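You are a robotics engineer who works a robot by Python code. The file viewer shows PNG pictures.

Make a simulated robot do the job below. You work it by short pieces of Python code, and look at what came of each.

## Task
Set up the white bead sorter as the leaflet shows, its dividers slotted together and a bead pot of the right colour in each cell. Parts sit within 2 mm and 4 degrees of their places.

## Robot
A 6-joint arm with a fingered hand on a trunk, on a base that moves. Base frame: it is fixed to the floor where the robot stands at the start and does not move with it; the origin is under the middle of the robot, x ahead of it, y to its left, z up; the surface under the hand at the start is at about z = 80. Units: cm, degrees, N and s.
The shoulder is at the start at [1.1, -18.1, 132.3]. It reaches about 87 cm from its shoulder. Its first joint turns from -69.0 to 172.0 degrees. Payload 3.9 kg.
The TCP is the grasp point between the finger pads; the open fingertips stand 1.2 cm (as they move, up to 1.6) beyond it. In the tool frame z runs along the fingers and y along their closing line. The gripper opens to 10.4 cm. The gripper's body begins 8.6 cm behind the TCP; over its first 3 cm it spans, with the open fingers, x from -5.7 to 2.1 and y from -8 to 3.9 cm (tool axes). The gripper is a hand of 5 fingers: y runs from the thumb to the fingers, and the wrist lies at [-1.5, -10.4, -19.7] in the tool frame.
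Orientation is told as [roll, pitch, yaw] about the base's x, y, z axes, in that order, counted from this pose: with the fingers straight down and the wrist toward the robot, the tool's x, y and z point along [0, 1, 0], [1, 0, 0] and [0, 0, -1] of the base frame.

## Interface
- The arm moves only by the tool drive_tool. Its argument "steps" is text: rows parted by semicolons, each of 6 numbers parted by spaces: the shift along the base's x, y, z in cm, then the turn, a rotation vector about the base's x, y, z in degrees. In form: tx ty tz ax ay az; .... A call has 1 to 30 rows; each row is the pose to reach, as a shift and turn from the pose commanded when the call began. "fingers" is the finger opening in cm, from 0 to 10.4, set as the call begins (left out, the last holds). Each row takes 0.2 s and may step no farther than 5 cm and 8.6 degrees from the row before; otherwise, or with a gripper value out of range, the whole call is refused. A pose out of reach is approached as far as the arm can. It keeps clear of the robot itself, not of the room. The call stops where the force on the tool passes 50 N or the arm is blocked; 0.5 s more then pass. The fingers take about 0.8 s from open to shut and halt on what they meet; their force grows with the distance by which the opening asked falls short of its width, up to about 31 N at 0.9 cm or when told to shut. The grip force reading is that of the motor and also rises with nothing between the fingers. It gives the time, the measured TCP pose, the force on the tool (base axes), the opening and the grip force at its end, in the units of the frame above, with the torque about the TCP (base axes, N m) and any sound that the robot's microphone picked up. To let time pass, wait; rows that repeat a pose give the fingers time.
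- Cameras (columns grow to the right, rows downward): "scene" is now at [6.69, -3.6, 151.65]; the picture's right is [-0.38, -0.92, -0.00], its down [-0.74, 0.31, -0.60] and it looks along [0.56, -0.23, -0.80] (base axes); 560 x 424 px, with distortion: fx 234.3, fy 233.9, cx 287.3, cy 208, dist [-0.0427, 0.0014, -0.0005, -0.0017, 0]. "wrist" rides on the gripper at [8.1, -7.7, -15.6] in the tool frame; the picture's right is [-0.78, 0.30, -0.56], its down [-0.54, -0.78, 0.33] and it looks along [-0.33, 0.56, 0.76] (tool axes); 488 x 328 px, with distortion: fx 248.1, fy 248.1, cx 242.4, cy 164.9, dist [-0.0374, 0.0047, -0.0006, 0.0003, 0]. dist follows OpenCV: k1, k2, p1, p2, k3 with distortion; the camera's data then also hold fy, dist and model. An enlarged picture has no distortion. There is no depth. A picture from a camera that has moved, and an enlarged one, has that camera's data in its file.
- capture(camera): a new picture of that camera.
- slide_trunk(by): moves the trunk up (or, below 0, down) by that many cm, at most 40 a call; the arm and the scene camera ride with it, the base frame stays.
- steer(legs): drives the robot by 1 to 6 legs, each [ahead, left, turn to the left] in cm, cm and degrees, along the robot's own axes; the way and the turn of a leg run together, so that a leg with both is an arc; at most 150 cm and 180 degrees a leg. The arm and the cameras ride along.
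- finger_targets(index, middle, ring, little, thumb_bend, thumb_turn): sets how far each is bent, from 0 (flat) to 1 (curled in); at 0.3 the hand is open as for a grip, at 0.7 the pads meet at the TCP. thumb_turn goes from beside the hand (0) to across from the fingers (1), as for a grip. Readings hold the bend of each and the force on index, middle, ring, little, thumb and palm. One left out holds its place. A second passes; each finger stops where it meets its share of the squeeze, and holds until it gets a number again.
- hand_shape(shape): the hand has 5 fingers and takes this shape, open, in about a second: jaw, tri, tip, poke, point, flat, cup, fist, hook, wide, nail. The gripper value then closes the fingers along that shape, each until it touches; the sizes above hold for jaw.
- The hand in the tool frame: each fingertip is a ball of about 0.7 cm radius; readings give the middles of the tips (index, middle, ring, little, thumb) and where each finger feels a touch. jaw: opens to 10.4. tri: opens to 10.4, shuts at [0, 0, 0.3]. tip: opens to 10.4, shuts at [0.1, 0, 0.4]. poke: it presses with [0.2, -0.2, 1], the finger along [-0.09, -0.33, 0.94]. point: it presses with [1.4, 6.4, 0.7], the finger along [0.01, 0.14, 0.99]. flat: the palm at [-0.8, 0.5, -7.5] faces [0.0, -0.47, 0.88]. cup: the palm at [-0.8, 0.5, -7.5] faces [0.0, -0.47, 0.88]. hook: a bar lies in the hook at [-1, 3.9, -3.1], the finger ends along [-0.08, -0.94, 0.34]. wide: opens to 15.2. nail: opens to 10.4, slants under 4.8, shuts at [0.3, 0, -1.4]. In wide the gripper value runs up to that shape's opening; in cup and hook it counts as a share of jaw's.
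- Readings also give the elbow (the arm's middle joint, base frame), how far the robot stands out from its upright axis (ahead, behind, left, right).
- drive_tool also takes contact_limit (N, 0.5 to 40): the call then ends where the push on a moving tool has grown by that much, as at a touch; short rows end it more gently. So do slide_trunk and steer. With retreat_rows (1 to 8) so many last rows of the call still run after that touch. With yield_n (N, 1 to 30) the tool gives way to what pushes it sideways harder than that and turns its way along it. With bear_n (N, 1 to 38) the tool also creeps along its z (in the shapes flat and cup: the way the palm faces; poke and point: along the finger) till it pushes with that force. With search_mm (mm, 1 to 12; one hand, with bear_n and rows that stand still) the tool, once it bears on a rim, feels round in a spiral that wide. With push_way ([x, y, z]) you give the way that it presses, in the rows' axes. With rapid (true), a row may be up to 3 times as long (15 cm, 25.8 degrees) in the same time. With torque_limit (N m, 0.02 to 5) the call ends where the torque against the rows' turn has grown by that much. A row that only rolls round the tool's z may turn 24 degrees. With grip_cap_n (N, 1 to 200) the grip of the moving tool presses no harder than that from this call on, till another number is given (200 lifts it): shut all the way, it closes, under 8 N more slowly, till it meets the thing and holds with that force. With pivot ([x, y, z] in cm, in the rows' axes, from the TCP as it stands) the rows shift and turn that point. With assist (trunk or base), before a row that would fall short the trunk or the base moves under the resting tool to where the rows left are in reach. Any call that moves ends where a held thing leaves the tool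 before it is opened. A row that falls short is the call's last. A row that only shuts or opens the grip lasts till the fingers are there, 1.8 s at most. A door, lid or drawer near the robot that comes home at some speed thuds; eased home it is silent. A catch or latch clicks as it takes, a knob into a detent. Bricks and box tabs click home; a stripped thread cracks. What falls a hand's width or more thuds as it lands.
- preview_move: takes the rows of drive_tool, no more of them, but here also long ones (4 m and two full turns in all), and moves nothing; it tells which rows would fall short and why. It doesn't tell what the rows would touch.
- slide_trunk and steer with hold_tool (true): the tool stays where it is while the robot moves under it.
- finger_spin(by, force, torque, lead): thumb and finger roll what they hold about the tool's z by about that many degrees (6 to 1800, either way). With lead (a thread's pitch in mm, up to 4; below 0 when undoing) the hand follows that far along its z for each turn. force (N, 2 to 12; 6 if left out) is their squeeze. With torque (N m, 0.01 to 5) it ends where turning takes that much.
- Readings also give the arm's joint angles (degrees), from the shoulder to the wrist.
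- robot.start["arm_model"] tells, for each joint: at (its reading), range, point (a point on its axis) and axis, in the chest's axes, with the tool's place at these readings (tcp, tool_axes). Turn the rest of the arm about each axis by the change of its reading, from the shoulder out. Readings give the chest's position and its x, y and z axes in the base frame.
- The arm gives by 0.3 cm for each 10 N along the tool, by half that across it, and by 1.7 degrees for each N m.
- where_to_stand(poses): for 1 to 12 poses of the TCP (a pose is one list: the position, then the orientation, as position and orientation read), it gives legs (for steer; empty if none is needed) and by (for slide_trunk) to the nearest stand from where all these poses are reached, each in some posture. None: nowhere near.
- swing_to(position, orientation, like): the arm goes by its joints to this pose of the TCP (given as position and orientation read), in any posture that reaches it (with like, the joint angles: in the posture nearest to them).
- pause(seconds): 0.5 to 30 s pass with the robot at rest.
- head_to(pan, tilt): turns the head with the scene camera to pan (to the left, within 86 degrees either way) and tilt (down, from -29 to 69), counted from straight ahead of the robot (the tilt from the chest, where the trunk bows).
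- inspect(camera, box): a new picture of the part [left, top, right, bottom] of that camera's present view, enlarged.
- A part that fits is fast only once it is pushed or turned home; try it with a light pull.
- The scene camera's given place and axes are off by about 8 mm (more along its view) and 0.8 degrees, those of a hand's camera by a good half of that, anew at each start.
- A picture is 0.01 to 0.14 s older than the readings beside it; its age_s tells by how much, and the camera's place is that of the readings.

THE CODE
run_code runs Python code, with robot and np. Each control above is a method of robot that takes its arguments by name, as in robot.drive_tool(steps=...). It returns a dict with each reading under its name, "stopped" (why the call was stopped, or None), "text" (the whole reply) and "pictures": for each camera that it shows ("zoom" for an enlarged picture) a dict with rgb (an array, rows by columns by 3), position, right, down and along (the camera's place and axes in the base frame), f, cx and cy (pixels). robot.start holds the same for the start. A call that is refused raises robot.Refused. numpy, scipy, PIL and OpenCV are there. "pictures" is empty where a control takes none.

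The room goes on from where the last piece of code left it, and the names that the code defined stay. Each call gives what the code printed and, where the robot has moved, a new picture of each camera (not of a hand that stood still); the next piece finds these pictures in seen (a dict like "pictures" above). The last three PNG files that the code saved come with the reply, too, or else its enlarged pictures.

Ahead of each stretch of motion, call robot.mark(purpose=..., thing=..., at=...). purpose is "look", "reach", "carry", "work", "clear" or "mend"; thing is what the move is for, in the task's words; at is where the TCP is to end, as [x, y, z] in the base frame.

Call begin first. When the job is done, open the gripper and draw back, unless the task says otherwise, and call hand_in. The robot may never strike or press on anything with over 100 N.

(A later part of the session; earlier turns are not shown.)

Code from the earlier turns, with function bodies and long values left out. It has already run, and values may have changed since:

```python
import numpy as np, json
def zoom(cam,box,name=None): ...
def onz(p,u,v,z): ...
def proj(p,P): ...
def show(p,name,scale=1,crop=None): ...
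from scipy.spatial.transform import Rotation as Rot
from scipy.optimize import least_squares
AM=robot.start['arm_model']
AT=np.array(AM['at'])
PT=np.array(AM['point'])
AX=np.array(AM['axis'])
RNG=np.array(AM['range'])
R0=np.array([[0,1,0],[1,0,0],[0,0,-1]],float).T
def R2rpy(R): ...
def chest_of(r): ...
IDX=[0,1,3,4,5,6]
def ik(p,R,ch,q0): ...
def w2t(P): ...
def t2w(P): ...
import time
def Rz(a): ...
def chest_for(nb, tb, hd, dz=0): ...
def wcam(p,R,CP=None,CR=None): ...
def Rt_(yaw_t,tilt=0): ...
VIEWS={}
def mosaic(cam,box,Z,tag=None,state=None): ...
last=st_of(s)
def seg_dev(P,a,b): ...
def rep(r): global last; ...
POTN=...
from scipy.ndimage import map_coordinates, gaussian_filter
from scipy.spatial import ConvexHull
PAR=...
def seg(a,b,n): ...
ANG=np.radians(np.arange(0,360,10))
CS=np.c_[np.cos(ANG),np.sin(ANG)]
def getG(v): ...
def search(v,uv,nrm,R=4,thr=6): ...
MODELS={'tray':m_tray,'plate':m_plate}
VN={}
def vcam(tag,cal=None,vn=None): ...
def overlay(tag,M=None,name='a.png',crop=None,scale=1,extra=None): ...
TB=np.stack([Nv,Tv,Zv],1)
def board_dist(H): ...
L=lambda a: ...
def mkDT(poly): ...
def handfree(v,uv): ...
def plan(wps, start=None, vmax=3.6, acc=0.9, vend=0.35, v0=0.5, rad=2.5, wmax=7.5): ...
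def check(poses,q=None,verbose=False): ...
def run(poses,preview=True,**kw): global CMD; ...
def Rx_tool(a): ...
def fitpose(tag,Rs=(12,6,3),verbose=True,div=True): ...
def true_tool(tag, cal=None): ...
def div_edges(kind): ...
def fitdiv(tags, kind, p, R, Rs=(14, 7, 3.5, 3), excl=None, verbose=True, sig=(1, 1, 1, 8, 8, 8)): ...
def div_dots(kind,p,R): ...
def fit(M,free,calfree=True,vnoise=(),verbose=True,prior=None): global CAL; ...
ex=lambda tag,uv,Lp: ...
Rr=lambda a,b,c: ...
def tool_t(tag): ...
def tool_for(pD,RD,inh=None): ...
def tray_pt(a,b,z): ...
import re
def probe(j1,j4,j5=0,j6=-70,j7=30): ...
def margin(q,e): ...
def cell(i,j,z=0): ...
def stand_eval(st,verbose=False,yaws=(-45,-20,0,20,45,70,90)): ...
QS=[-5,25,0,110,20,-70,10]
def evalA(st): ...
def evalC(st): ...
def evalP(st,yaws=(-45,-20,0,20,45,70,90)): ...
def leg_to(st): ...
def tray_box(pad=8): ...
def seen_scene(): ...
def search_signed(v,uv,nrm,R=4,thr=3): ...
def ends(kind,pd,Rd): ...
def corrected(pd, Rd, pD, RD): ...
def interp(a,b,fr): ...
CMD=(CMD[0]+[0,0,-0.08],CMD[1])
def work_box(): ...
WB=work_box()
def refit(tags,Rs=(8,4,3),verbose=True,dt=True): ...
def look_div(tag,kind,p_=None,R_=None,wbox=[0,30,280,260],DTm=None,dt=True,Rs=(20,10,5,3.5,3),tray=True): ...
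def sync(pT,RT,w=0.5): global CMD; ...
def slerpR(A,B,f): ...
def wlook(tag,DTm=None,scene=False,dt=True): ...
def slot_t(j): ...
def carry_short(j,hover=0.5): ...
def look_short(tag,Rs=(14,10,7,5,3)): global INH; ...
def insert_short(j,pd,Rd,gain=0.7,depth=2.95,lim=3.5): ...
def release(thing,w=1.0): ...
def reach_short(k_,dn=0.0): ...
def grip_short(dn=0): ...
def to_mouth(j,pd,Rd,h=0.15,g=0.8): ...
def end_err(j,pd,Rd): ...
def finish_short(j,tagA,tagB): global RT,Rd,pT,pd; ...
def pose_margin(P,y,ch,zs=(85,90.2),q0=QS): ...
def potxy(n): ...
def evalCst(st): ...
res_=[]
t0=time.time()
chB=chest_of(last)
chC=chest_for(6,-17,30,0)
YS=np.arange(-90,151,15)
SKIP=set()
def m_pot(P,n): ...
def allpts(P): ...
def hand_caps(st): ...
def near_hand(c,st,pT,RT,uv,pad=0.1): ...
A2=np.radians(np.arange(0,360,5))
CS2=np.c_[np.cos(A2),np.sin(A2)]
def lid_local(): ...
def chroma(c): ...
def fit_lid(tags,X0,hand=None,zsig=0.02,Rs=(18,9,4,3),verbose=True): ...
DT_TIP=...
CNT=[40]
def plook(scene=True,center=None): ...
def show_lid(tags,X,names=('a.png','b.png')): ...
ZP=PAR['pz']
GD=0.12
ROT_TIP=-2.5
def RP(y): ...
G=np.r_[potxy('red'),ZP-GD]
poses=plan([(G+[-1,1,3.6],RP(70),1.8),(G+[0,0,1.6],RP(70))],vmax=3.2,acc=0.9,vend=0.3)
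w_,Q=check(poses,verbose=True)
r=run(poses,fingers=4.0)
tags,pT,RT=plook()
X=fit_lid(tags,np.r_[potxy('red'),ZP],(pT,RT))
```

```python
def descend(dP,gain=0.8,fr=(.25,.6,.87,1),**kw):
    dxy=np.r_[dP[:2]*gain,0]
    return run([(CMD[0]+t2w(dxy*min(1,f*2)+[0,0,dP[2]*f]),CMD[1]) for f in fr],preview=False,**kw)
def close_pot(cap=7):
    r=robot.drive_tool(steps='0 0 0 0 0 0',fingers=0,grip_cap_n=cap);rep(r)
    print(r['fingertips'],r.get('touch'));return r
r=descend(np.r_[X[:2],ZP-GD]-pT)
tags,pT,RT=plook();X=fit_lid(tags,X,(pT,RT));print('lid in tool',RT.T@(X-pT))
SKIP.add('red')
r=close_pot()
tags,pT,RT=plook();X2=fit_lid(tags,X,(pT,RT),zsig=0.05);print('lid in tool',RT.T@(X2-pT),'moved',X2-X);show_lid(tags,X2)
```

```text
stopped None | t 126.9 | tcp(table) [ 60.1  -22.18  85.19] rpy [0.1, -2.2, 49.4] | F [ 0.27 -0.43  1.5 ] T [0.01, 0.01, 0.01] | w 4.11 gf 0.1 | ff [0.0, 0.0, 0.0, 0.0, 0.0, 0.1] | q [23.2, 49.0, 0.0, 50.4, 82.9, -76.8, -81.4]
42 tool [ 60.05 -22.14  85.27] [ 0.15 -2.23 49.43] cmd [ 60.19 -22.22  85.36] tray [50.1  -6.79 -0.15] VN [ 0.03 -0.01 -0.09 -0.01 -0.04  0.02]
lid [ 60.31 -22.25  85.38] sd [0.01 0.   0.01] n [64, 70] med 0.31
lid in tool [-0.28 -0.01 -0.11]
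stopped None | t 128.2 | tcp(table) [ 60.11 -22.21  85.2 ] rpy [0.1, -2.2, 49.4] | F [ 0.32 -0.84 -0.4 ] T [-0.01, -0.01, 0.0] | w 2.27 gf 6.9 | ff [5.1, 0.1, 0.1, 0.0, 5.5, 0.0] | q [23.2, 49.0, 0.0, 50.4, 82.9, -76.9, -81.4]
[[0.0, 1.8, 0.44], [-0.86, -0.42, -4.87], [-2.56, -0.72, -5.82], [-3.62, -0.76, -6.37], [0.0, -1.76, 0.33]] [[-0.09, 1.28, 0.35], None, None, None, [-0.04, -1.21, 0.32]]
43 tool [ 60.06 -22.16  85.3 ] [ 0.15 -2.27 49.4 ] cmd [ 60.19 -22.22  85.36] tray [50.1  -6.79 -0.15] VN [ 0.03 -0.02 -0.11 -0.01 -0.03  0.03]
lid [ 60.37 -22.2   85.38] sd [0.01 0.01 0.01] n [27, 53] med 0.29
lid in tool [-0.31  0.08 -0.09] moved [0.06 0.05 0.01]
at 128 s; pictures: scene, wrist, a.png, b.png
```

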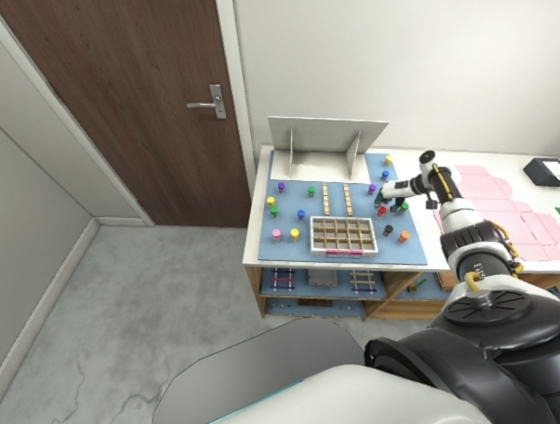

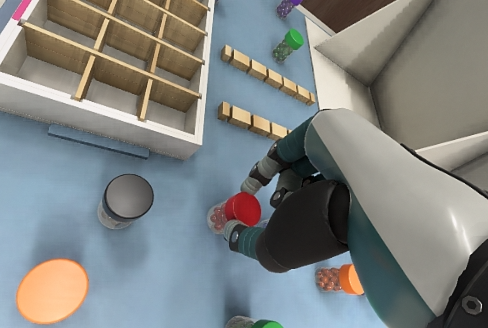

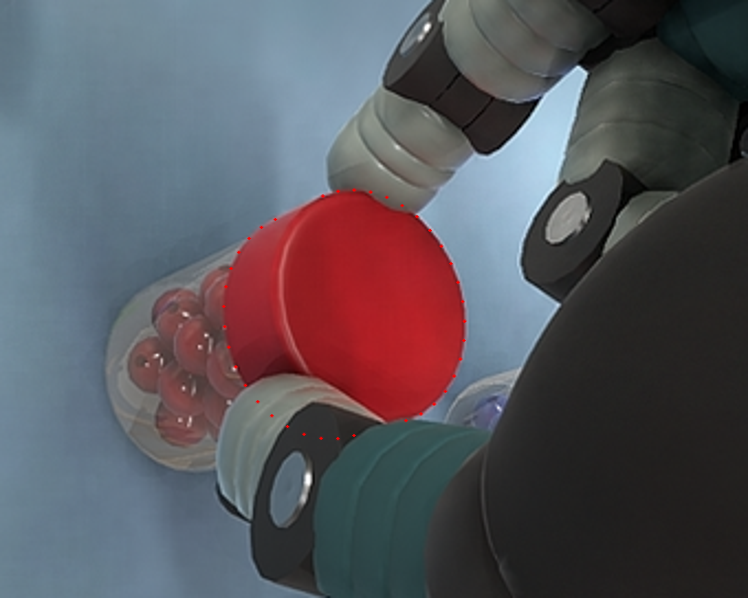

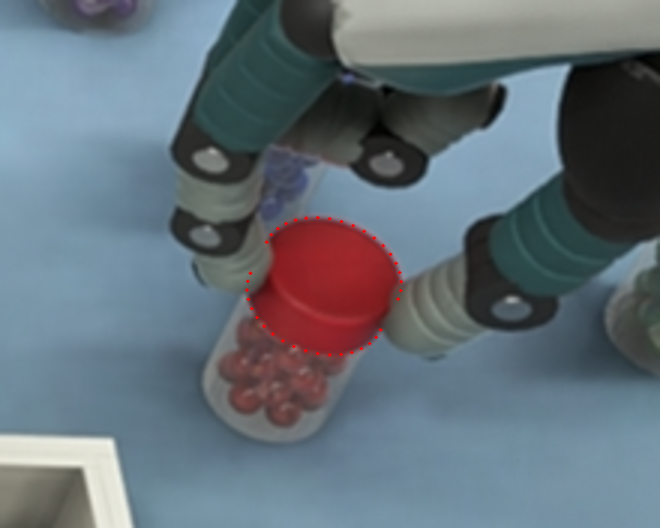

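```python
ZF=85.84
def cellxy(i,j): return tray_pt((1-i)*4.0,(2-j)*4.0,0)[:2]
LOG=[]
def logpose(pT,RT): LOG.append(dict(cmd=(CMD[0].copy(),CMD[1].copy()),fit=(t2w(pT),TB@RT),q=np.array(last['joint angles']),ch=chest_of(last),prev=PREV[0],F=last['ft_force']))
PREV=[None]
_run0=run
def run(poses,preview=True,**kw):
    PREV[0]=[CMD]+list(poses);return _run0(poses,preview,**kw)
LID=RT.T@(0.5*(X+X2)-pT);print(LID)
def carry_pot(n,i,j,yaw,via=(),zc=89.4,stop=0.6):
    R=RP(yaw);tgt=np.r_[cellxy(i,j),ZF]-(TB.T@R)@LID;c0=w2t(CMD[0])
    robot.mark(purpose='carry',thing=COL(n)+' bead pot',at=L(t2w(tgt)))
    wps=[(np.r_[c0[:2],zc+0.4],None,1.6)]+[(np.r_[v_[:2],zc+0.3],RP(v_[2]),4) for v_ in via]+[(np.r_[tgt[:2],zc+0.5],R,1.1),(tgt+[0,0,stop],R)]
    poses=plan(wps,vmax=3.4,acc=0.8,v0=0.4,vend=0.3,wmax=8.2)
    w_,Q=check(poses,verbose=True);ms=[int(margin(q,0)) for q in Q];print(len(poses),'margins',min(ms))
    assert w_<0.05 and min(ms)>=0
    return run(poses)
COL=lambda n:re.match('[a-z]+',n).group(0)
r=carry_pot('red',0,0,70);print(r.get('touch'))
tags,pT,RT=plook();logpose(pT,RT);X=fit_lid(tags,pT+RT@LID,(pT,RT),zsig=0.1);print('lid in tool',RT.T@(X-pT),'err',X[:2]-cellxy(0,0));show_lid(tags,X)
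```

```text
[-0.29  0.04 -0.08]
ik worst 0.0 min [  5.99  30.08   0.    49.66  57.41 -77.71 -81.77] max [ 24.02  54.18   0.   100.95  88.02 -69.14 -39.68] maxstep 9.312653714836713
14 margins 25
stopped None | t 132.3 | tcp(table) [53.7   1.32 86.12] rpy [0.2, -2.7, 49.5] | F [ 0.1   0.57 -0.9 ] T [0.01, -0.03, 0.01] | w 2.17 gf 3.0 | ff [2.8, 0.0, 0.0, 0.1, 3.0, 0.0] | q [7.1, 29.8, 0.0, 96.9, 57.2, -73.6, -43.5]
[[-0.04, 1.28, 0.35], None, None, None, [-0.04, -1.21, 0.37]]
44 tool [53.7   1.2  86.26] [ 0.21 -2.56 49.38] cmd [53.84  1.26 86.35] tray [50.1  -6.8  -0.17] VN [-0.2   0.07 -0.2  -0.03  0.08 -0.04]
lid [54.06  1.17 86.3 ] sd [0.01 0.01 0.02] n [29, 55] med 0.34
lid in tool [-0.34  0.1  -0.04] err [-0.07 -0.02]
at 132 s; pictures: scene, wrist, a.png, b.png
```

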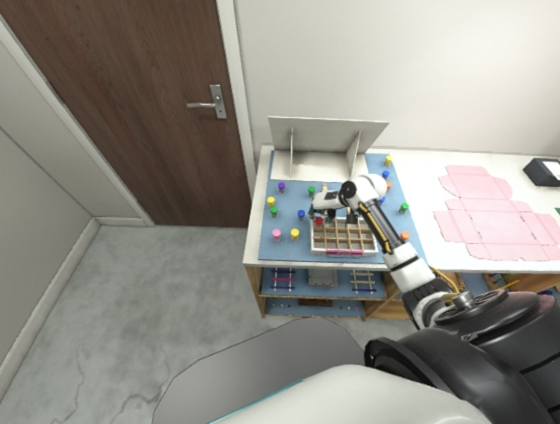

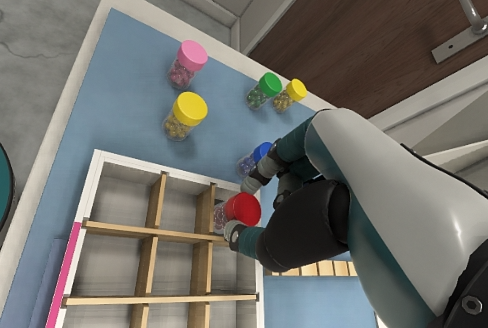

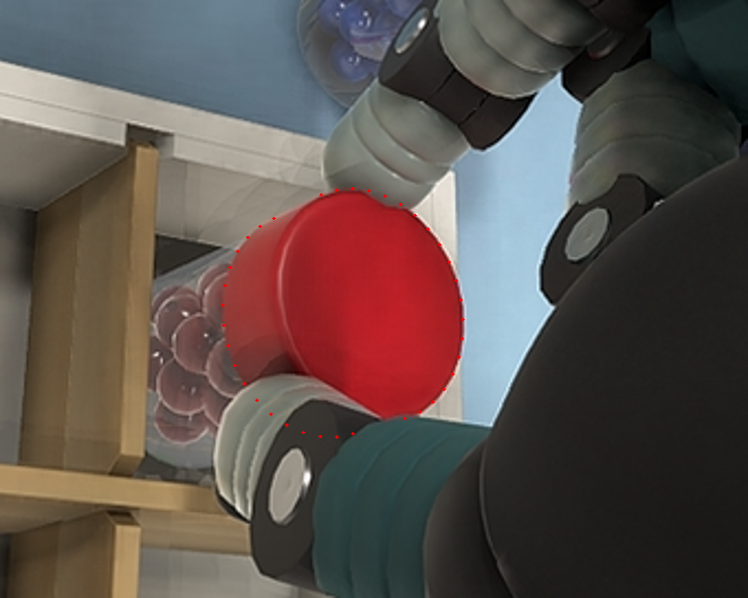

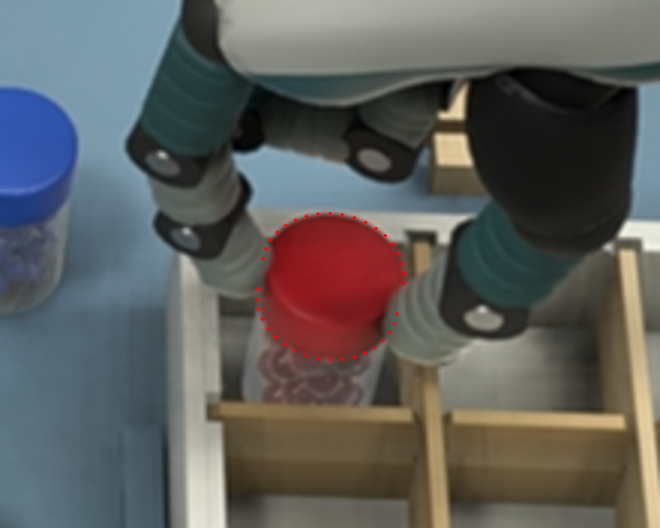

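```python
def set_down(X,i,j,gain=0.0):
    e=cellxy(i,j)-X[:2];dz=ZF-X[2]-0.06
    r=descend(np.r_[e,dz],gain=gain,fr=(.45,.8,1),contact_limit=3);print(r.get('touch'));return r
r=set_down(X,0,0)
tags,pT,RT=plook();logpose(pT,RT);X=fit_lid(tags,np.r_[X[:2],ZF],(pT,RT),zsig=0.1);print('held err',X[:2]-cellxy(0,0))
robot.mark(purpose='clear',thing='red bead pot',at=L(CMD[0]+[0,0,2]))
r=run([CMD,(CMD[0]+[0,0,0.05],CMD[1]),(CMD[0]+[0,0,0.6],CMD[1]),(CMD[0]+[0,0,1.6],CMD[1])],preview=False,fingers=3.7)
tags,pT,RT=plook();logpose(pT,RT);X=fit_lid(tags,np.r_[X[:2],ZF],(pT,RT),zsig=0.1);print('free err',X[:2]-cellxy(0,0));show_lid(tags,X)
```

```text
stopped None | t 133.2 | tcp(table) [53.73  1.29 85.69] rpy [0.2, -2.7, 49.5] | F [0.46 0.49 1.6 ] T [-0.03, -0.03, 0.0] | w 2.2 gf 2.7 | ff [3.0, 0.0, 0.0, 0.0, 3.2, 0.1] | q [7.0, 29.4, 0.0, 96.3, 57.0, -73.2, -44.1]
[[-0.12, 1.35, 0.42], None, None, None, [-0.1, -1.18, 0.37]]
45 tool [53.63  1.23 85.79] [ 0.23 -2.59 49.34] cmd [53.84  1.26 85.83] tray [50.1  -6.8  -0.19] VN [-0.11  0.04 -0.26 -0.    0.04 -0.15]
lid [54.01  1.2  85.87] sd [0.01 0.01 0.02] n [27, 51] med 0.27
held err [-0.12  0.01]
stopped None | t 135.3 | tcp(table) [53.84  1.28 87.35] rpy [0.1, -2.4, 49.5] | F [-0.8   0.13 -0.2 ] T [0.01, 0.01, 0.0] | w 3.54 gf 0.1 | ff [0.0, 0.0, 0.0, 0.0, 0.0, 0.1] | q [7.0, 30.9, 0.0, 98.8, 57.7, -74.4, -41.8]
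46 tool [53.67  1.13 87.42] [ 0.15 -2.52 49.37] cmd [53.84  1.26 87.43] tray [50.1  -6.8  -0.17] VN [-0.02  0.03 -0.24 -0.06  0.13  0.04]
lid [54.02  1.17 85.87] sd [0.01 0.01 0.02] n [52, 64] med 0.32
free err [-0.1  -0.02]
at 135 s; pictures: scene, wrist, a.png, b.png
```

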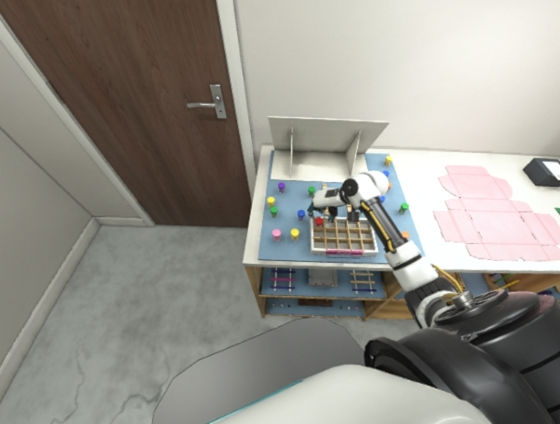

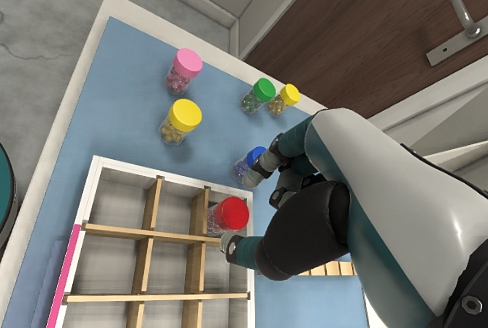

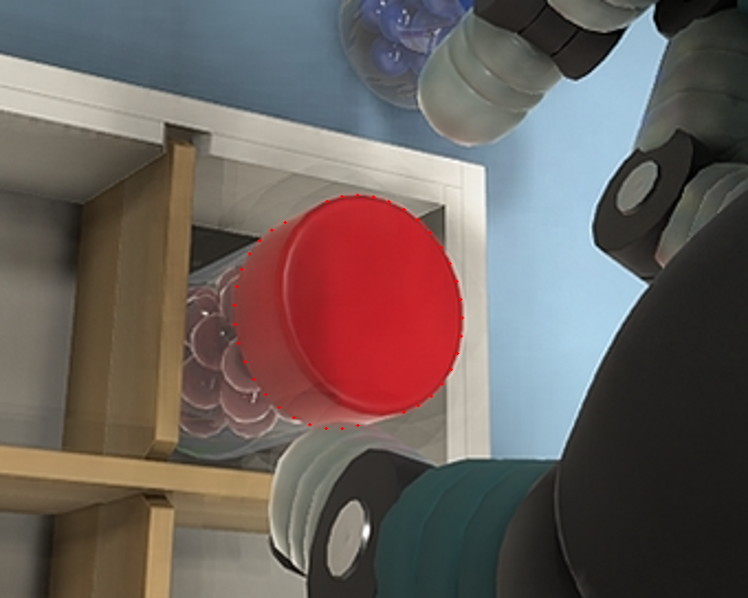

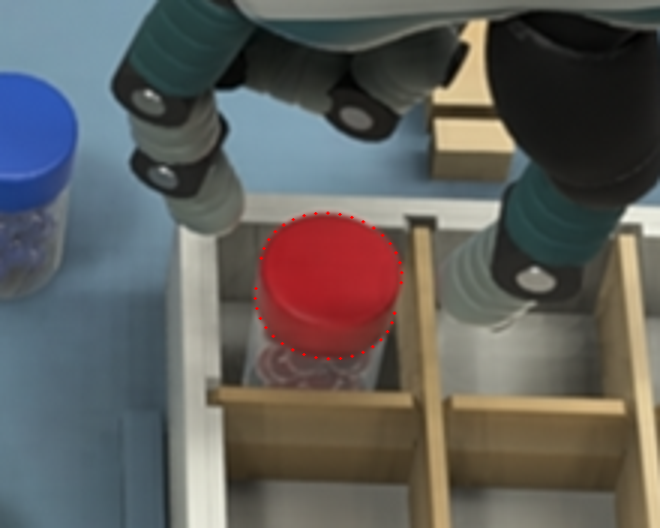

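```python
PLACED={}
def placed(n,X,i,j):
    PAR[n+'_n'],PAR[n+'_t'],PAR[n+'_z']=float(X[0]),float(X[1]),85.86;SKIP.discard(n);PLACED[n]=(i,j)
placed('red',X,0,0);ZF=85.86
BIAS=np.array([-0.08,-0.04,-0.05])
def clearance(n,xy,yaw,w):
    # least gap between the open pinch and other lids, in plan
    d_=np.array([np.cos(np.radians(yaw)),np.sin(np.radians(yaw))]);best=9
    for m_ in POTN:
        if m_==n: continue
        for sg in(1,-1):
            a,b=xy+sg*d_*(w/2+0.75),xy+sg*d_*(w/2+1.2);best=min(best,seg_dev(potxy(m_)[None],a,b)[0]-1.33-0.85)
    return best
def reach_pot(n,yaw,via=(),zt=88.3,w=4.0):
    R=RP(yaw);G=np.r_[potxy(n),ZP-GD]-BIAS;c0=w2t(CMD[0]);cl=clearance(n,potxy(n),yaw,w);print('clearance',round(cl,2));assert cl>0.3
    robot.mark(purpose='reach',thing=COL(n)+' bead pot',at=L(t2w(G)))
    wps=[(np.r_[c0[:2],max(zt,c0[2]+0.3)],None,0.8)] if c0[2]<zt-0.2 else []
    wps+=[(np.r_[v_[:2],zt],RP(v_[2]),4) for v_ in via]+[(np.r_[G[:2],zt+0.3],R,1.3),(G,R)]
    poses=plan(wps,vmax=3.8,acc=0.9,v0=0.7,vend=0.3,wmax=8.2)
    w_,Q=check(poses,verbose=True);ms=[int(margin(q,0)) for q in Q];print(len(poses),'margins',min(ms));assert w_<0.05 and min(ms)>=0
    r=run(poses,fingers=w) if abs(last['gripper_width']-w)>0.32 else run(poses)
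    return r
def grasp_pot(n):
    global LID,tags,pT,RT,X
    tags,pT,RT=plook();logpose(pT,RT);X=fit_lid(tags,np.r_[potxy(n),ZP],(pT,RT));l=RT.T@(X-pT);print('lid in tool',l)
    e=np.r_[X[:2],ZP-GD]-pT
    if abs(l[0])>0.32 or abs(l[1])>0.25 or abs(e[2])>0.17:
        print('adjust',e);run([(CMD[0]+t2w(e*f),CMD[1]) for f in(.3,.5)],preview=False)
        tags,pT,RT=plook();logpose(pT,RT);X=fit_lid(tags,X,(pT,RT));print('lid in tool',RT.T@(X-pT))
    SKIP.add(n);r=close_pot();assert r['finger forces'][0]>1.5 and r['finger forces'][4]>1.5 and r['gripper_width']>1.8
    tags,pT,RT=plook();X2=fit_lid(tags,X,(pT,RT),zsig=0.05);print('held lid in tool',RT.T@(X2-pT),'moved',X2-X)
    LID=RT.T@(0.35*X+0.65*X2-pT)
def carry_pot(n,i,j,yaw,via=(),zc=89.4,stop=1.0,zlift=None):
    cl=clearance(n,cellxy(i,j),yaw,3.7);print('clearance',round(cl,2));assert cl>0.3
    R=RP(yaw);tgt=np.r_[cellxy(i,j),ZF]-(TB.T@R)@LID-BIAS;c0=w2t(CMD[0])
    robot.mark(purpose='carry',thing=COL(n)+' bead pot',at=L(t2w(tgt)))
    wps=[(np.r_[c0[:2],zlift or zc+0.4],None,1.4)]+[(np.r_[v_[:2],zc+0.3],RP(v_[2]),4) for v_ in via]+[(np.r_[tgt[:2],zc+0.5],R,0.9),(tgt+[0,0,stop],R)]
    poses=plan(wps,vmax=3.4,acc=0.8,v0=0.4,vend=0.3,wmax=8.2)
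    # the carried pot against the other pots and the tray
    worst=9
    for p,Rr_ in plan(wps,vmax=0.5,acc=0.8):
        c=w2t(p)+(TB.T@Rr_)@LID;zb=c[2]-4.23
        for m_ in POTN:
            if m_!=n: worst=min(worst,max(np.linalg.norm(c[:2]-potxy(m_))-2.66,zb-PAR.get(m_+'_z',ZP)))
        dt_=np.abs(c[:2]-[PAR['tn'],PAR['tt']])-[6.7,10.7]
        if np.abs(c[:2]-cellxy(i,j)).max()>0.25: worst=min(worst,max(dt_.max()-1.3,zb-84.35))
    w_,Q=check(poses,verbose=True);ms=[int(margin(q,0)) for q in Q];print(len(poses),'margins',min(ms),'pot clearance',round(worst,2))
    assert w_<0.05 and min(ms)>=0 and worst>0.45
    return run(poses)
def place_pot(n,i,j,w=3.75):
    global tags,pT,RT,X
    assert last['finger forces'][0]>1 and last['gripper_width']>1.8
    tags,pT,RT=plook();logpose(pT,RT);X=fit_lid(tags,pT+RT@LID,(pT,RT),zsig=0.1);e=X[:2]-cellxy(i,j);print('lid in tool',RT.T@(X-pT),'err',e)
    assert np.abs(e).max()<0.5
    set_down(X,i,j,gain=0.7)
    for it in range(3):
        tags,pT,RT=plook();logpose(pT,RT);X=fit_lid(tags,np.r_[X[:2],ZF],(pT,RT),zsig=0.1);e=X[:2]-cellxy(i,j);print('held err',e,'z',round(X[2],2))
        if np.linalg.norm(e)<=0.135 or it==2: break
        up=0.25;d_=t2w(np.r_[-e*0.75,0])
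        run([(CMD[0]+[0,0,up],CMD[1]),(CMD[0]+d_+[0,0,up],CMD[1]),(CMD[0]+d_+[0,0,up*.4],CMD[1]),(CMD[0]+d_,CMD[1])],preview=False)
    if np.linalg.norm(e)>0.17 or X[2]>ZF+0.2: print('NOT RELEASED');show_lid(tags,X);return False
    robot.mark(purpose='clear',thing=COL(n)+' bead pot',at=L(CMD[0]+[0,0,2.4]))
    run([CMD,(CMD[0]+[0,0,0.05],CMD[1]),(CMD[0]+[0,0,0.6],CMD[1]),(CMD[0]+[0,0,1.7],CMD[1]),(CMD[0]+[0,0,2.5],CMD[1])],preview=False,fingers=w)
    tags,pT,RT=plook();logpose(pT,RT);X=fit_lid(tags,np.r_[X[:2],ZF],(pT,RT),zsig=0.05);print('FREE err',X[:2]-cellxy(i,j));placed(n,X,i,j)
    show_lid(tags[:1],X);show(VIEWS[tags[1]],'b.png');return True
reach_pot('greenL1',45);grasp_pot('greenL1')
carry_pot('greenL1',0,3,45,via=[(61,-7.5,45)]);place_pot('greenL1',0,3)
```

```text
clearance 7.25
ik worst 0.0 min [  8.34  18.89   0.    57.4   37.2  -75.14 -41.74] max [ 34.63  31.37   0.    98.2   58.28 -60.03 -32.68] maxstep 6.9841651099438735
10 margins 31
stopped None | t 138.3 | tcp(table) [69.11  3.24 85.33] rpy [0.0, -2.4, 24.5] | F [ 0.37  0.14 -0.3 ] T [0.02, 0.02, 0.02] | w 3.66 gf 0.0 | ff [0.0, 0.0, 0.0, 0.1, 0.0, 0.0] | q [33.8, 18.8, 0.0, 59.1, 37.3, -60.6, -35.9]
47 tool [68.94  3.19 85.32] [-0.1  -2.37 24.43] cmd [69.1   3.29 85.31] tray [50.09 -6.8  -0.13] VN [-0.12 -0.12 -0.18  0.08  0.08  0.08]
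lid [69.01  3.25 85.39] sd [0.01 0.   0.01] n [67, 70] med 0.21
lid in tool [-0.01  0.09 -0.07]
stopped None | t 139.6 | tcp(table) [69.12  3.21 85.35] rpy [0.0, -2.4, 24.5] | F [-0.23 -0.52  0.4 ] T [0.02, 0.05, 0.01] | w 1.9 gf 6.5 | ff [7.1, 0.1, 0.0, 0.0, 7.2, 0.0] | q [33.8, 18.8, 0.0, 59.1, 37.3, -60.6, -35.9]
[[-0.03, 1.62, 0.44], [-0.77, -0.31, -5.25], [-2.51, -0.66, -5.99], [-3.6, -0.69, -6.55], [-0.01, -2.05, 0.35]] [[0.15, 1.22, 0.38], None, None, None, [0.16, -1.39, 0.38]]
48 tool [68.96  3.17 85.33] [-0.12 -2.35 24.44] cmd [69.1   3.29 85.31] tray [50.09 -6.8  -0.12] VN [-0.13 -0.12 -0.18  0.08  0.08  0.07]
lid [68.81  3.15 85.46] sd [0.02 0.01 0.02] n [32, 42] med 0.23
held lid in tool [ 0.09 -0.11 -0.13] moved [-0.2  -0.1   0.06]
clearance 7.56
ik worst 0.0 min [-12.67  19.27   0.    59.2   37.52 -67.85 -35.85] max [ 34.22  56.38   0.   104.97  62.17 -46.69 -12.04] maxstep 7.348802651695932
13 margins 23 pot clearance 1.2
stopped None | t 143.6 | tcp(table) [ 54.19 -10.68  86.82] rpy [-0.1, -2.4, 24.4] | F [-0.09  0.82  0.4 ] T [0.02, -0.02, -0.01] | w 1.9 gf 7.2 | ff [7.3, 0.1, 0.0, 0.1, 7.4, 0.0] | q [-11.2, 50.6, 0.0, 102.4, 58.9, -48.2, -15.7]
49 tool [ 54.14 -10.7   86.84] [-0.11 -2.51 24.47] cmd [ 54.24 -10.78  86.81] tray [50.1  -6.8  -0.15] VN [-0.1   0.05 -0.1   0.02  0.09  0.  ]
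lid [ 54.03 -10.7   86.96] sd [0.02 0.01 0.03] n [21, 49] med 0.25
lid in tool [ 0.08 -0.07 -0.12] err [-0.06  0.12]
stopped None | t 144.7 | tcp(table) [ 54.21 -10.83  85.72] rpy [-0.2, -2.4, 24.4] | F [-0.35  0.08  1.3 ] T [0.01, 0.02, -0.03] | w 1.9 gf 7.0 | ff [7.5, 0.0, 0.0, 0.0, 7.4, 0.1] | q [-10.4, 48.8, 0.0, 100.6, 58.7, -48.3, -17.8]
[[-0.01, 1.19, 0.41], None, None, None, [0.09, -1.36, 0.31]]
50 tool [ 54.17 -10.81  85.8 ] [-0.15 -2.53 24.46] cmd [ 54.28 -10.87  85.65] tray [50.1  -6.8  -0.16] VN [ 0.   -0.01 -0.09  0.02 -0.02 -0.02]
lid [ 54.13 -10.86  85.89] sd [0.02 0.01 0.02] n [19, 52] med 0.33
held err [ 0.04 -0.04] z 85.89
stopped None | t 146.9 | tcp(table) [ 54.07 -10.9   88.15] rpy [-0.2, -2.4, 24.4] | F [-0.08 -0.35  0.  ] T [-0.01, 0.02, -0.01] | w 3.6 gf 0.1 | ff [0.0, 0.0, 0.0, 0.0, 0.0, 0.0] | q [-12.5, 53.7, 0.0, 104.4, 60.0, -47.3, -13.2]
51 tool [ 54.1  -10.91  88.2 ] [-0.17 -2.51 24.49] cmd [ 54.28 -10.87  88.15] tray [50.1  -6.8  -0.15] VN [-0.13  0.08 -0.1  -0.03 -0.01  0.03]
lid [ 54.15 -10.86  85.85] sd [0.02 0.   0.02] n [42, 69] med 0.29
FREE err [ 0.06 -0.05]
at 147 s; pictures: scene, wrist, a.png, b.png
```

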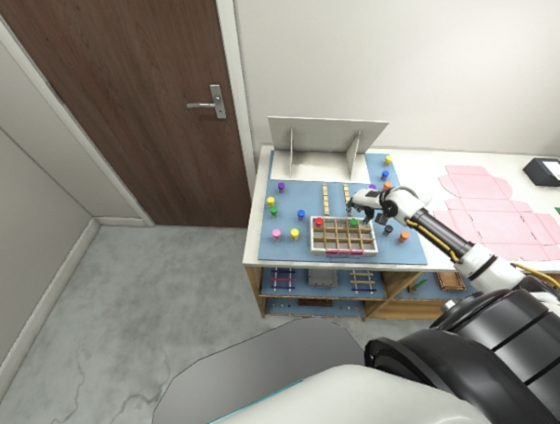

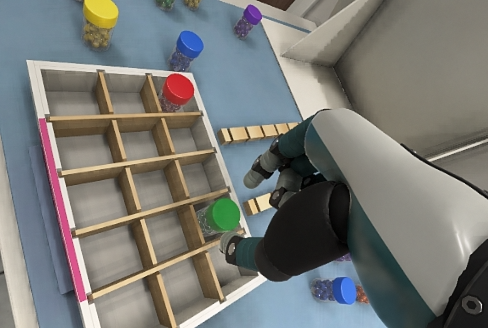

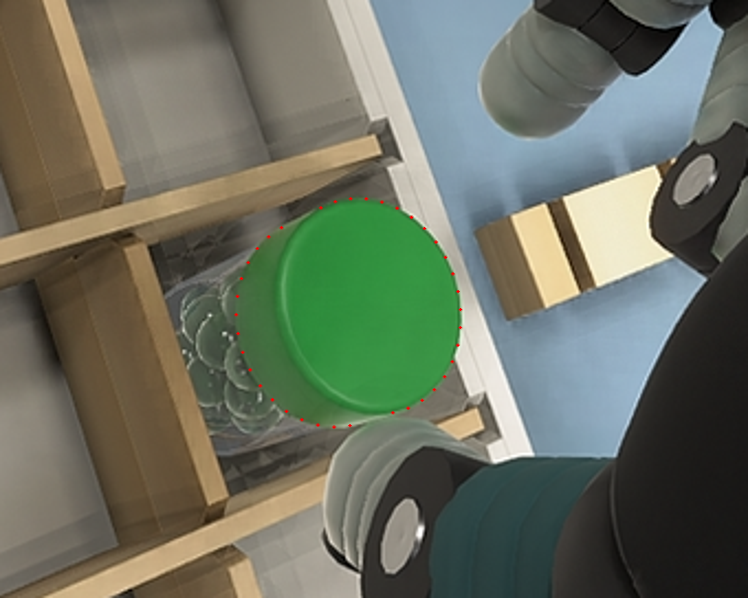

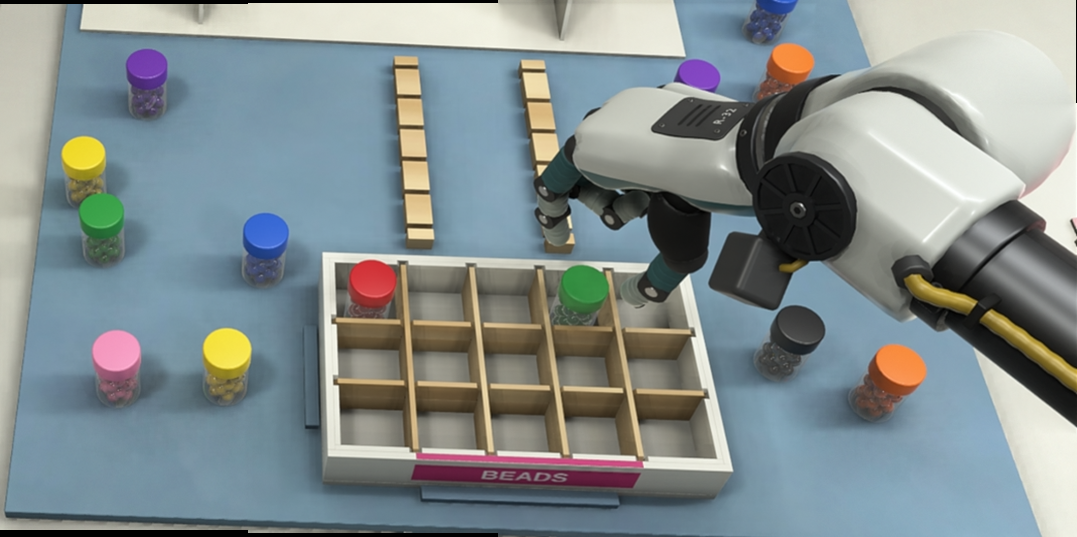

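```python
import inspect as _ins
print(IDX,RNG)
print(robot.start['arm_model'])
p=robot.capture(camera='scene')['pictures']['scene']
from PIL import Image
Image.fromarray(p['rgb']).resize((1120,848)).save('a.png')
```

```text
[0, 1, 3, 4, 5, 6] [[ -66.  170.]
 [ -23.  147.]
 [   0.    0.]
 [   2.  144.]
 [-164.  164.]
 [-115.  115.]
 [-172.  172.]]
{'at': [21.94, 51.73, 0.0, 126.7, -130.13, 98.44, -151.78], 'range': [[-66.0, 170.0], [-23.0, 147.0], [0.0, 0.0], [2.0, 144.0], [-164.0, 164.0], [-115.0, 115.0], [-172.0, 172.0]], 'point': [[3.95, -10.72, 0.14], [3.95, -17.69, 0.17], [6.25, -25.51, -5.51], [14.39, -43.73, -17.64], [22.46, -41.05, -12.12], [32.61, -25.9, -0.69], [35.94, -25.93, -5.07]], 'axis': [[0.0, -1.0, 0.0033], [-0.9274, -0.0012, -0.3741], [0.0, 0.0, 0.0], [-0.2937, -0.617, 0.7301], [0.6051, 0.4712, 0.6417], [-0.3765, 0.8796, -0.2909], [0.605, -0.0043, -0.7962]], 'slides': [False, False, False, False, False, False, False], 'tcp': [43.13, -24.51, -20.38], 'tool_axes': [[0.0, 1.0, -0.0055], [1.0, 0.0001, 0.004], [0.004, -0.0055, -1.0]]}
at 147 s; pictures: a.png
```

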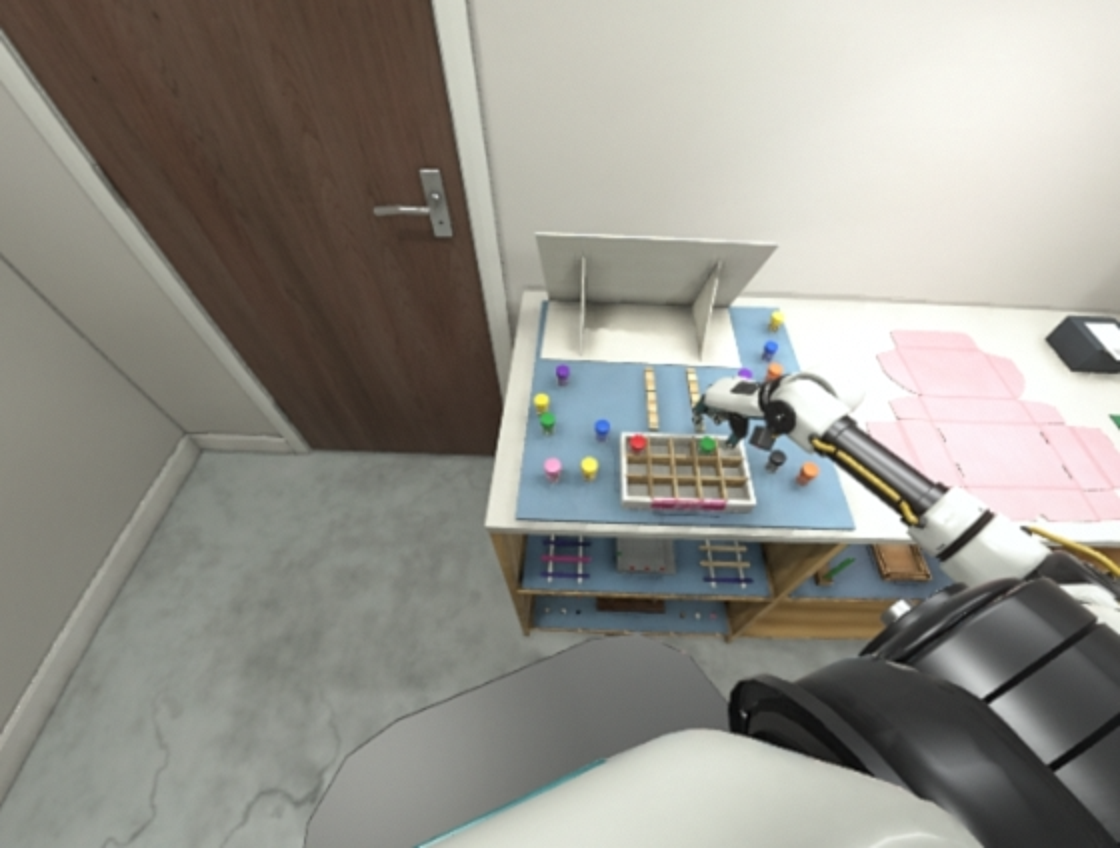

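```python
import time
AXn=np.array([a/max(np.linalg.norm(a),1e-9) for a in np.array(AX,float)]);PTn=np.array(PT,float);ATn=np.array(AT,float)
TCP0=np.array(AM['tcp'],float);TA0=np.array(AM['tool_axes'],float).T
def rodr(a,th):
    K=np.array([[0,-a[2],a[1]],[a[2],0,-a[0]],[-a[1],a[0],0]])
    return np.eye(3)+np.sin(th)[:,None,None]*K+(1-np.cos(th))[:,None,None]*(K@K)
def bfk(Q):
    N=len(Q);R=np.tile(np.eye(3),(N,1,1));t=np.zeros((N,3));ps=[];as_=[]
    for i in IDX:
        ps.append(R@PTn[i]+t);as_.append(R@AXn[i])
        Ri=rodr(AXn[i],np.radians(Q[:,i]-ATn[i]))
        t=np.einsum('nij,nj->ni',R,PTn[i]-Ri@PTn[i])+t;R=R@Ri
    return R@TCP0+t,R@TA0,np.stack(ps,1),np.stack(as_,1)
def bik(P,R,Q0,it=40):
    # P,R in chest frame
    Q=np.array(np.broadcast_to(Q0,(len(P),7)),float)
    for k in range(it):
        p,Rr,ps,as_=bfk(Q)
        e=np.c_[P-p,20*Rot.from_matrix(R@Rr.transpose(0,2,1)).as_rotvec()]
        J=np.concatenate([np.cross(as_,p[:,None]-ps),20*as_],2).transpose(0,2,1)
        lam=4.0 if k<it//3 else 0.3
        dq=np.linalg.solve(J.transpose(0,2,1)@J+lam**2*np.eye(6),np.einsum('nji,nj->ni',J,e)[...,None])[...,0]
        dq=np.degrees(dq);m=np.abs(dq).max(1,keepdims=True);dq*=np.minimum(1,20/np.maximum(m,1e-9))
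        Q[:,IDX]=np.clip(Q[:,IDX]+dq,RNG[IDX,0],RNG[IDX,1]);Q[:,5]=np.minimum(Q[:,5],-2)
    p,Rr,ps,as_=bfk(Q);e=np.linalg.norm(np.c_[P-p,20*Rot.from_matrix(R@Rr.transpose(0,2,1)).as_rotvec()],axis=1)
    return Q,e
def bmargin(Q,e):
    j2min=np.interp(Q[:,0],[-10,5,20,35,60],[3,-3,-8,-13,-18])
    m=np.min([Q[:,0]+58,Q[:,1]-j2min,141-Q[:,3],Q[:,3]-15,112+Q[:,5],-Q[:,5]-12,160-abs(Q[:,4]),165-abs(Q[:,6]),80-Q[:,1]],0)
    return np.where(e>0.03,-20-e,m)
t0=time.time()
GX=np.arange(24,84.1,2.);GY=np.arange(-64,30.1,2.);GW=np.arange(-150,150.1,15.)
xx,yy,ww=np.meshgrid(GX,GY,GW,indexing='ij')
Rw=np.array([Rz(w)@R0@Rx_tool(ROT_TIP) for w in GW])
RR=Rw[np.broadcast_to(np.arange(len(GW)),xx.shape).ravel()]
TAB={}
def tab(z):
    P=np.c_[xx.ravel(),yy.ravel(),np.full(xx.size,z)]
    Q,e=bik(P,RR,QS,it=30);return bmargin(Q,e).reshape(xx.shape)
TAB[-47]=tab(-47.);print(time.time()-t0,xx.size,(TAB[-47]>0).mean())
```

```text
5.567874908447266 31248 0.19329237071172556
at 147 s; pictures: none, as the robot has not moved
```

```python
for z in(-51.,-43.,-39.,-35.,-31.,-27.,-23.): TAB[int(z)]=tab(z)
GZ=np.array(sorted(TAB));TT=np.stack([TAB[z] for z in GZ],-1)
print(GZ,[(round((TAB[z]>5).mean(),2)) for z in GZ])
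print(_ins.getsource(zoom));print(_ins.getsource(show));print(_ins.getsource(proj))
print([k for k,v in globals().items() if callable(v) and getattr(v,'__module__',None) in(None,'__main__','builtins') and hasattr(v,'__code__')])
```

```text
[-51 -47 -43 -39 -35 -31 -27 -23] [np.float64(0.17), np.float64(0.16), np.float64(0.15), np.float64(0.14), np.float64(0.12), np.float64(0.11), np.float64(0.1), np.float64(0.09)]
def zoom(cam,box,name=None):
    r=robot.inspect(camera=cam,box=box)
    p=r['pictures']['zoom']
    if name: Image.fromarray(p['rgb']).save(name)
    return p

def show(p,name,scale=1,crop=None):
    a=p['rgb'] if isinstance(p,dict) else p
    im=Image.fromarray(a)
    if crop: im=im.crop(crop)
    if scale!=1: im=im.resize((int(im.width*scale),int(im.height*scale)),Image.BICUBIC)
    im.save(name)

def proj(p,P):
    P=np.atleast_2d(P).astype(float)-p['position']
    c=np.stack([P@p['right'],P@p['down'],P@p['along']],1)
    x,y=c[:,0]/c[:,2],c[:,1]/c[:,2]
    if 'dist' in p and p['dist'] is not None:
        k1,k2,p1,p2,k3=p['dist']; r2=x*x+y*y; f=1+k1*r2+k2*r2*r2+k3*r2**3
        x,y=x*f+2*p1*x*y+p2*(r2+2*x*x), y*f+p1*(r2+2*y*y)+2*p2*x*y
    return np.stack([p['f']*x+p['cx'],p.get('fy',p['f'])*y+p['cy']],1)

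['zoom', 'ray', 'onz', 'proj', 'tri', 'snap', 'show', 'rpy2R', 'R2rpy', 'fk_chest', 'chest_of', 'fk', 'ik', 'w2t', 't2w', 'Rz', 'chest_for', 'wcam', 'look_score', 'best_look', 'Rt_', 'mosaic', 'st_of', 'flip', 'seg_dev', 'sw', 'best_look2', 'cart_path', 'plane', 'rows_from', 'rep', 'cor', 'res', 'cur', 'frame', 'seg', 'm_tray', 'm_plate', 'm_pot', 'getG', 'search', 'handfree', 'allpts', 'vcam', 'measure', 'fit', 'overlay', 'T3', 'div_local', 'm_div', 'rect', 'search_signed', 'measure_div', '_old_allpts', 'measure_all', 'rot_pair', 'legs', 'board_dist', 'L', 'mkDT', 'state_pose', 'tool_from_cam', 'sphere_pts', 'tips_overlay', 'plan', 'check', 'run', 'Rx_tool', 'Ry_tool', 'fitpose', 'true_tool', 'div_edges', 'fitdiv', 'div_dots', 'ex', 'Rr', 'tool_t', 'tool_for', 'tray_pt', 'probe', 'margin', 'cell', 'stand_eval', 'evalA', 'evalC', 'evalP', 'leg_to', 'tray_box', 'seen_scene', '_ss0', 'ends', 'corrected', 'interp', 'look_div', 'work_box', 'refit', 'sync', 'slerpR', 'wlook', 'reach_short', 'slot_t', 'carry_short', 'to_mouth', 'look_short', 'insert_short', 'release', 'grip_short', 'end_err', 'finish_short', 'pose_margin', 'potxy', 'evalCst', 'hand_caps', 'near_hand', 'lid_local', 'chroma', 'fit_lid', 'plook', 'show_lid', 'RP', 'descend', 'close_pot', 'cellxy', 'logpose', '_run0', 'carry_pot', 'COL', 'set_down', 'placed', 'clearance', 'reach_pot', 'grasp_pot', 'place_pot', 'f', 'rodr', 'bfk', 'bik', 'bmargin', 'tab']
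at 147 s; pictures: none, as the robot has not moved
```

```python
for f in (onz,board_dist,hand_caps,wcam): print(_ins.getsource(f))
v1=mosaic('scene',[330,105,440,235],6,'brd',last);show(v1,'a.png')
c=seen_scene()
for uv,z in [((776/2,246/2),107.9),((537/2,233/2),107.9),((729/2,303/2),82),((549/2,301/2),82),((900/2,296/2),81)]:
    print(uv,w2t(onz(c,np.array(uv),z)))
for z in(25,30,35):
  print(z,[np.round(onz(c,np.array(uv)/2,z)[:2]-last['robot x, y, heading'][:2],0).tolist() for uv in[(305,846),(340,770),(400,718),(620,637),(690,655),(730,703)]])
```

```text
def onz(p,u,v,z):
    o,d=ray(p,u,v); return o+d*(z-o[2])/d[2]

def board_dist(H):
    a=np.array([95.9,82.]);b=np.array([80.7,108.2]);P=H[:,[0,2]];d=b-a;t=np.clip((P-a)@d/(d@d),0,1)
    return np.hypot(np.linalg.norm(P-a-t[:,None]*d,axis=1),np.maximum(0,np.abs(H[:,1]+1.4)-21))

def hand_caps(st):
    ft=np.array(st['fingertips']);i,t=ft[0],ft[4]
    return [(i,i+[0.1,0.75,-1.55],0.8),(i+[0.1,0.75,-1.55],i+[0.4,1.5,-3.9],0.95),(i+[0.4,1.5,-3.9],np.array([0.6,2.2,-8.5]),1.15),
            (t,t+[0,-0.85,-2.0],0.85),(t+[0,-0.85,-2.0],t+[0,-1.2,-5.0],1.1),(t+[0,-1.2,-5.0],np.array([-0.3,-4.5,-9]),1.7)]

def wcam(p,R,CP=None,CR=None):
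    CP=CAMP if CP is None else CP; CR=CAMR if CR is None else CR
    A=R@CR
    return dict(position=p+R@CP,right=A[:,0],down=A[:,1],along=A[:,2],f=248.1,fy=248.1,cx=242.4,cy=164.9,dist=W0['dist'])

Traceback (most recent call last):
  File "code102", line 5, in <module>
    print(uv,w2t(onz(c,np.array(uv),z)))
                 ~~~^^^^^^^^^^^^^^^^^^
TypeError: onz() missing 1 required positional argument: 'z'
at 147 s; pictures: a.png
```

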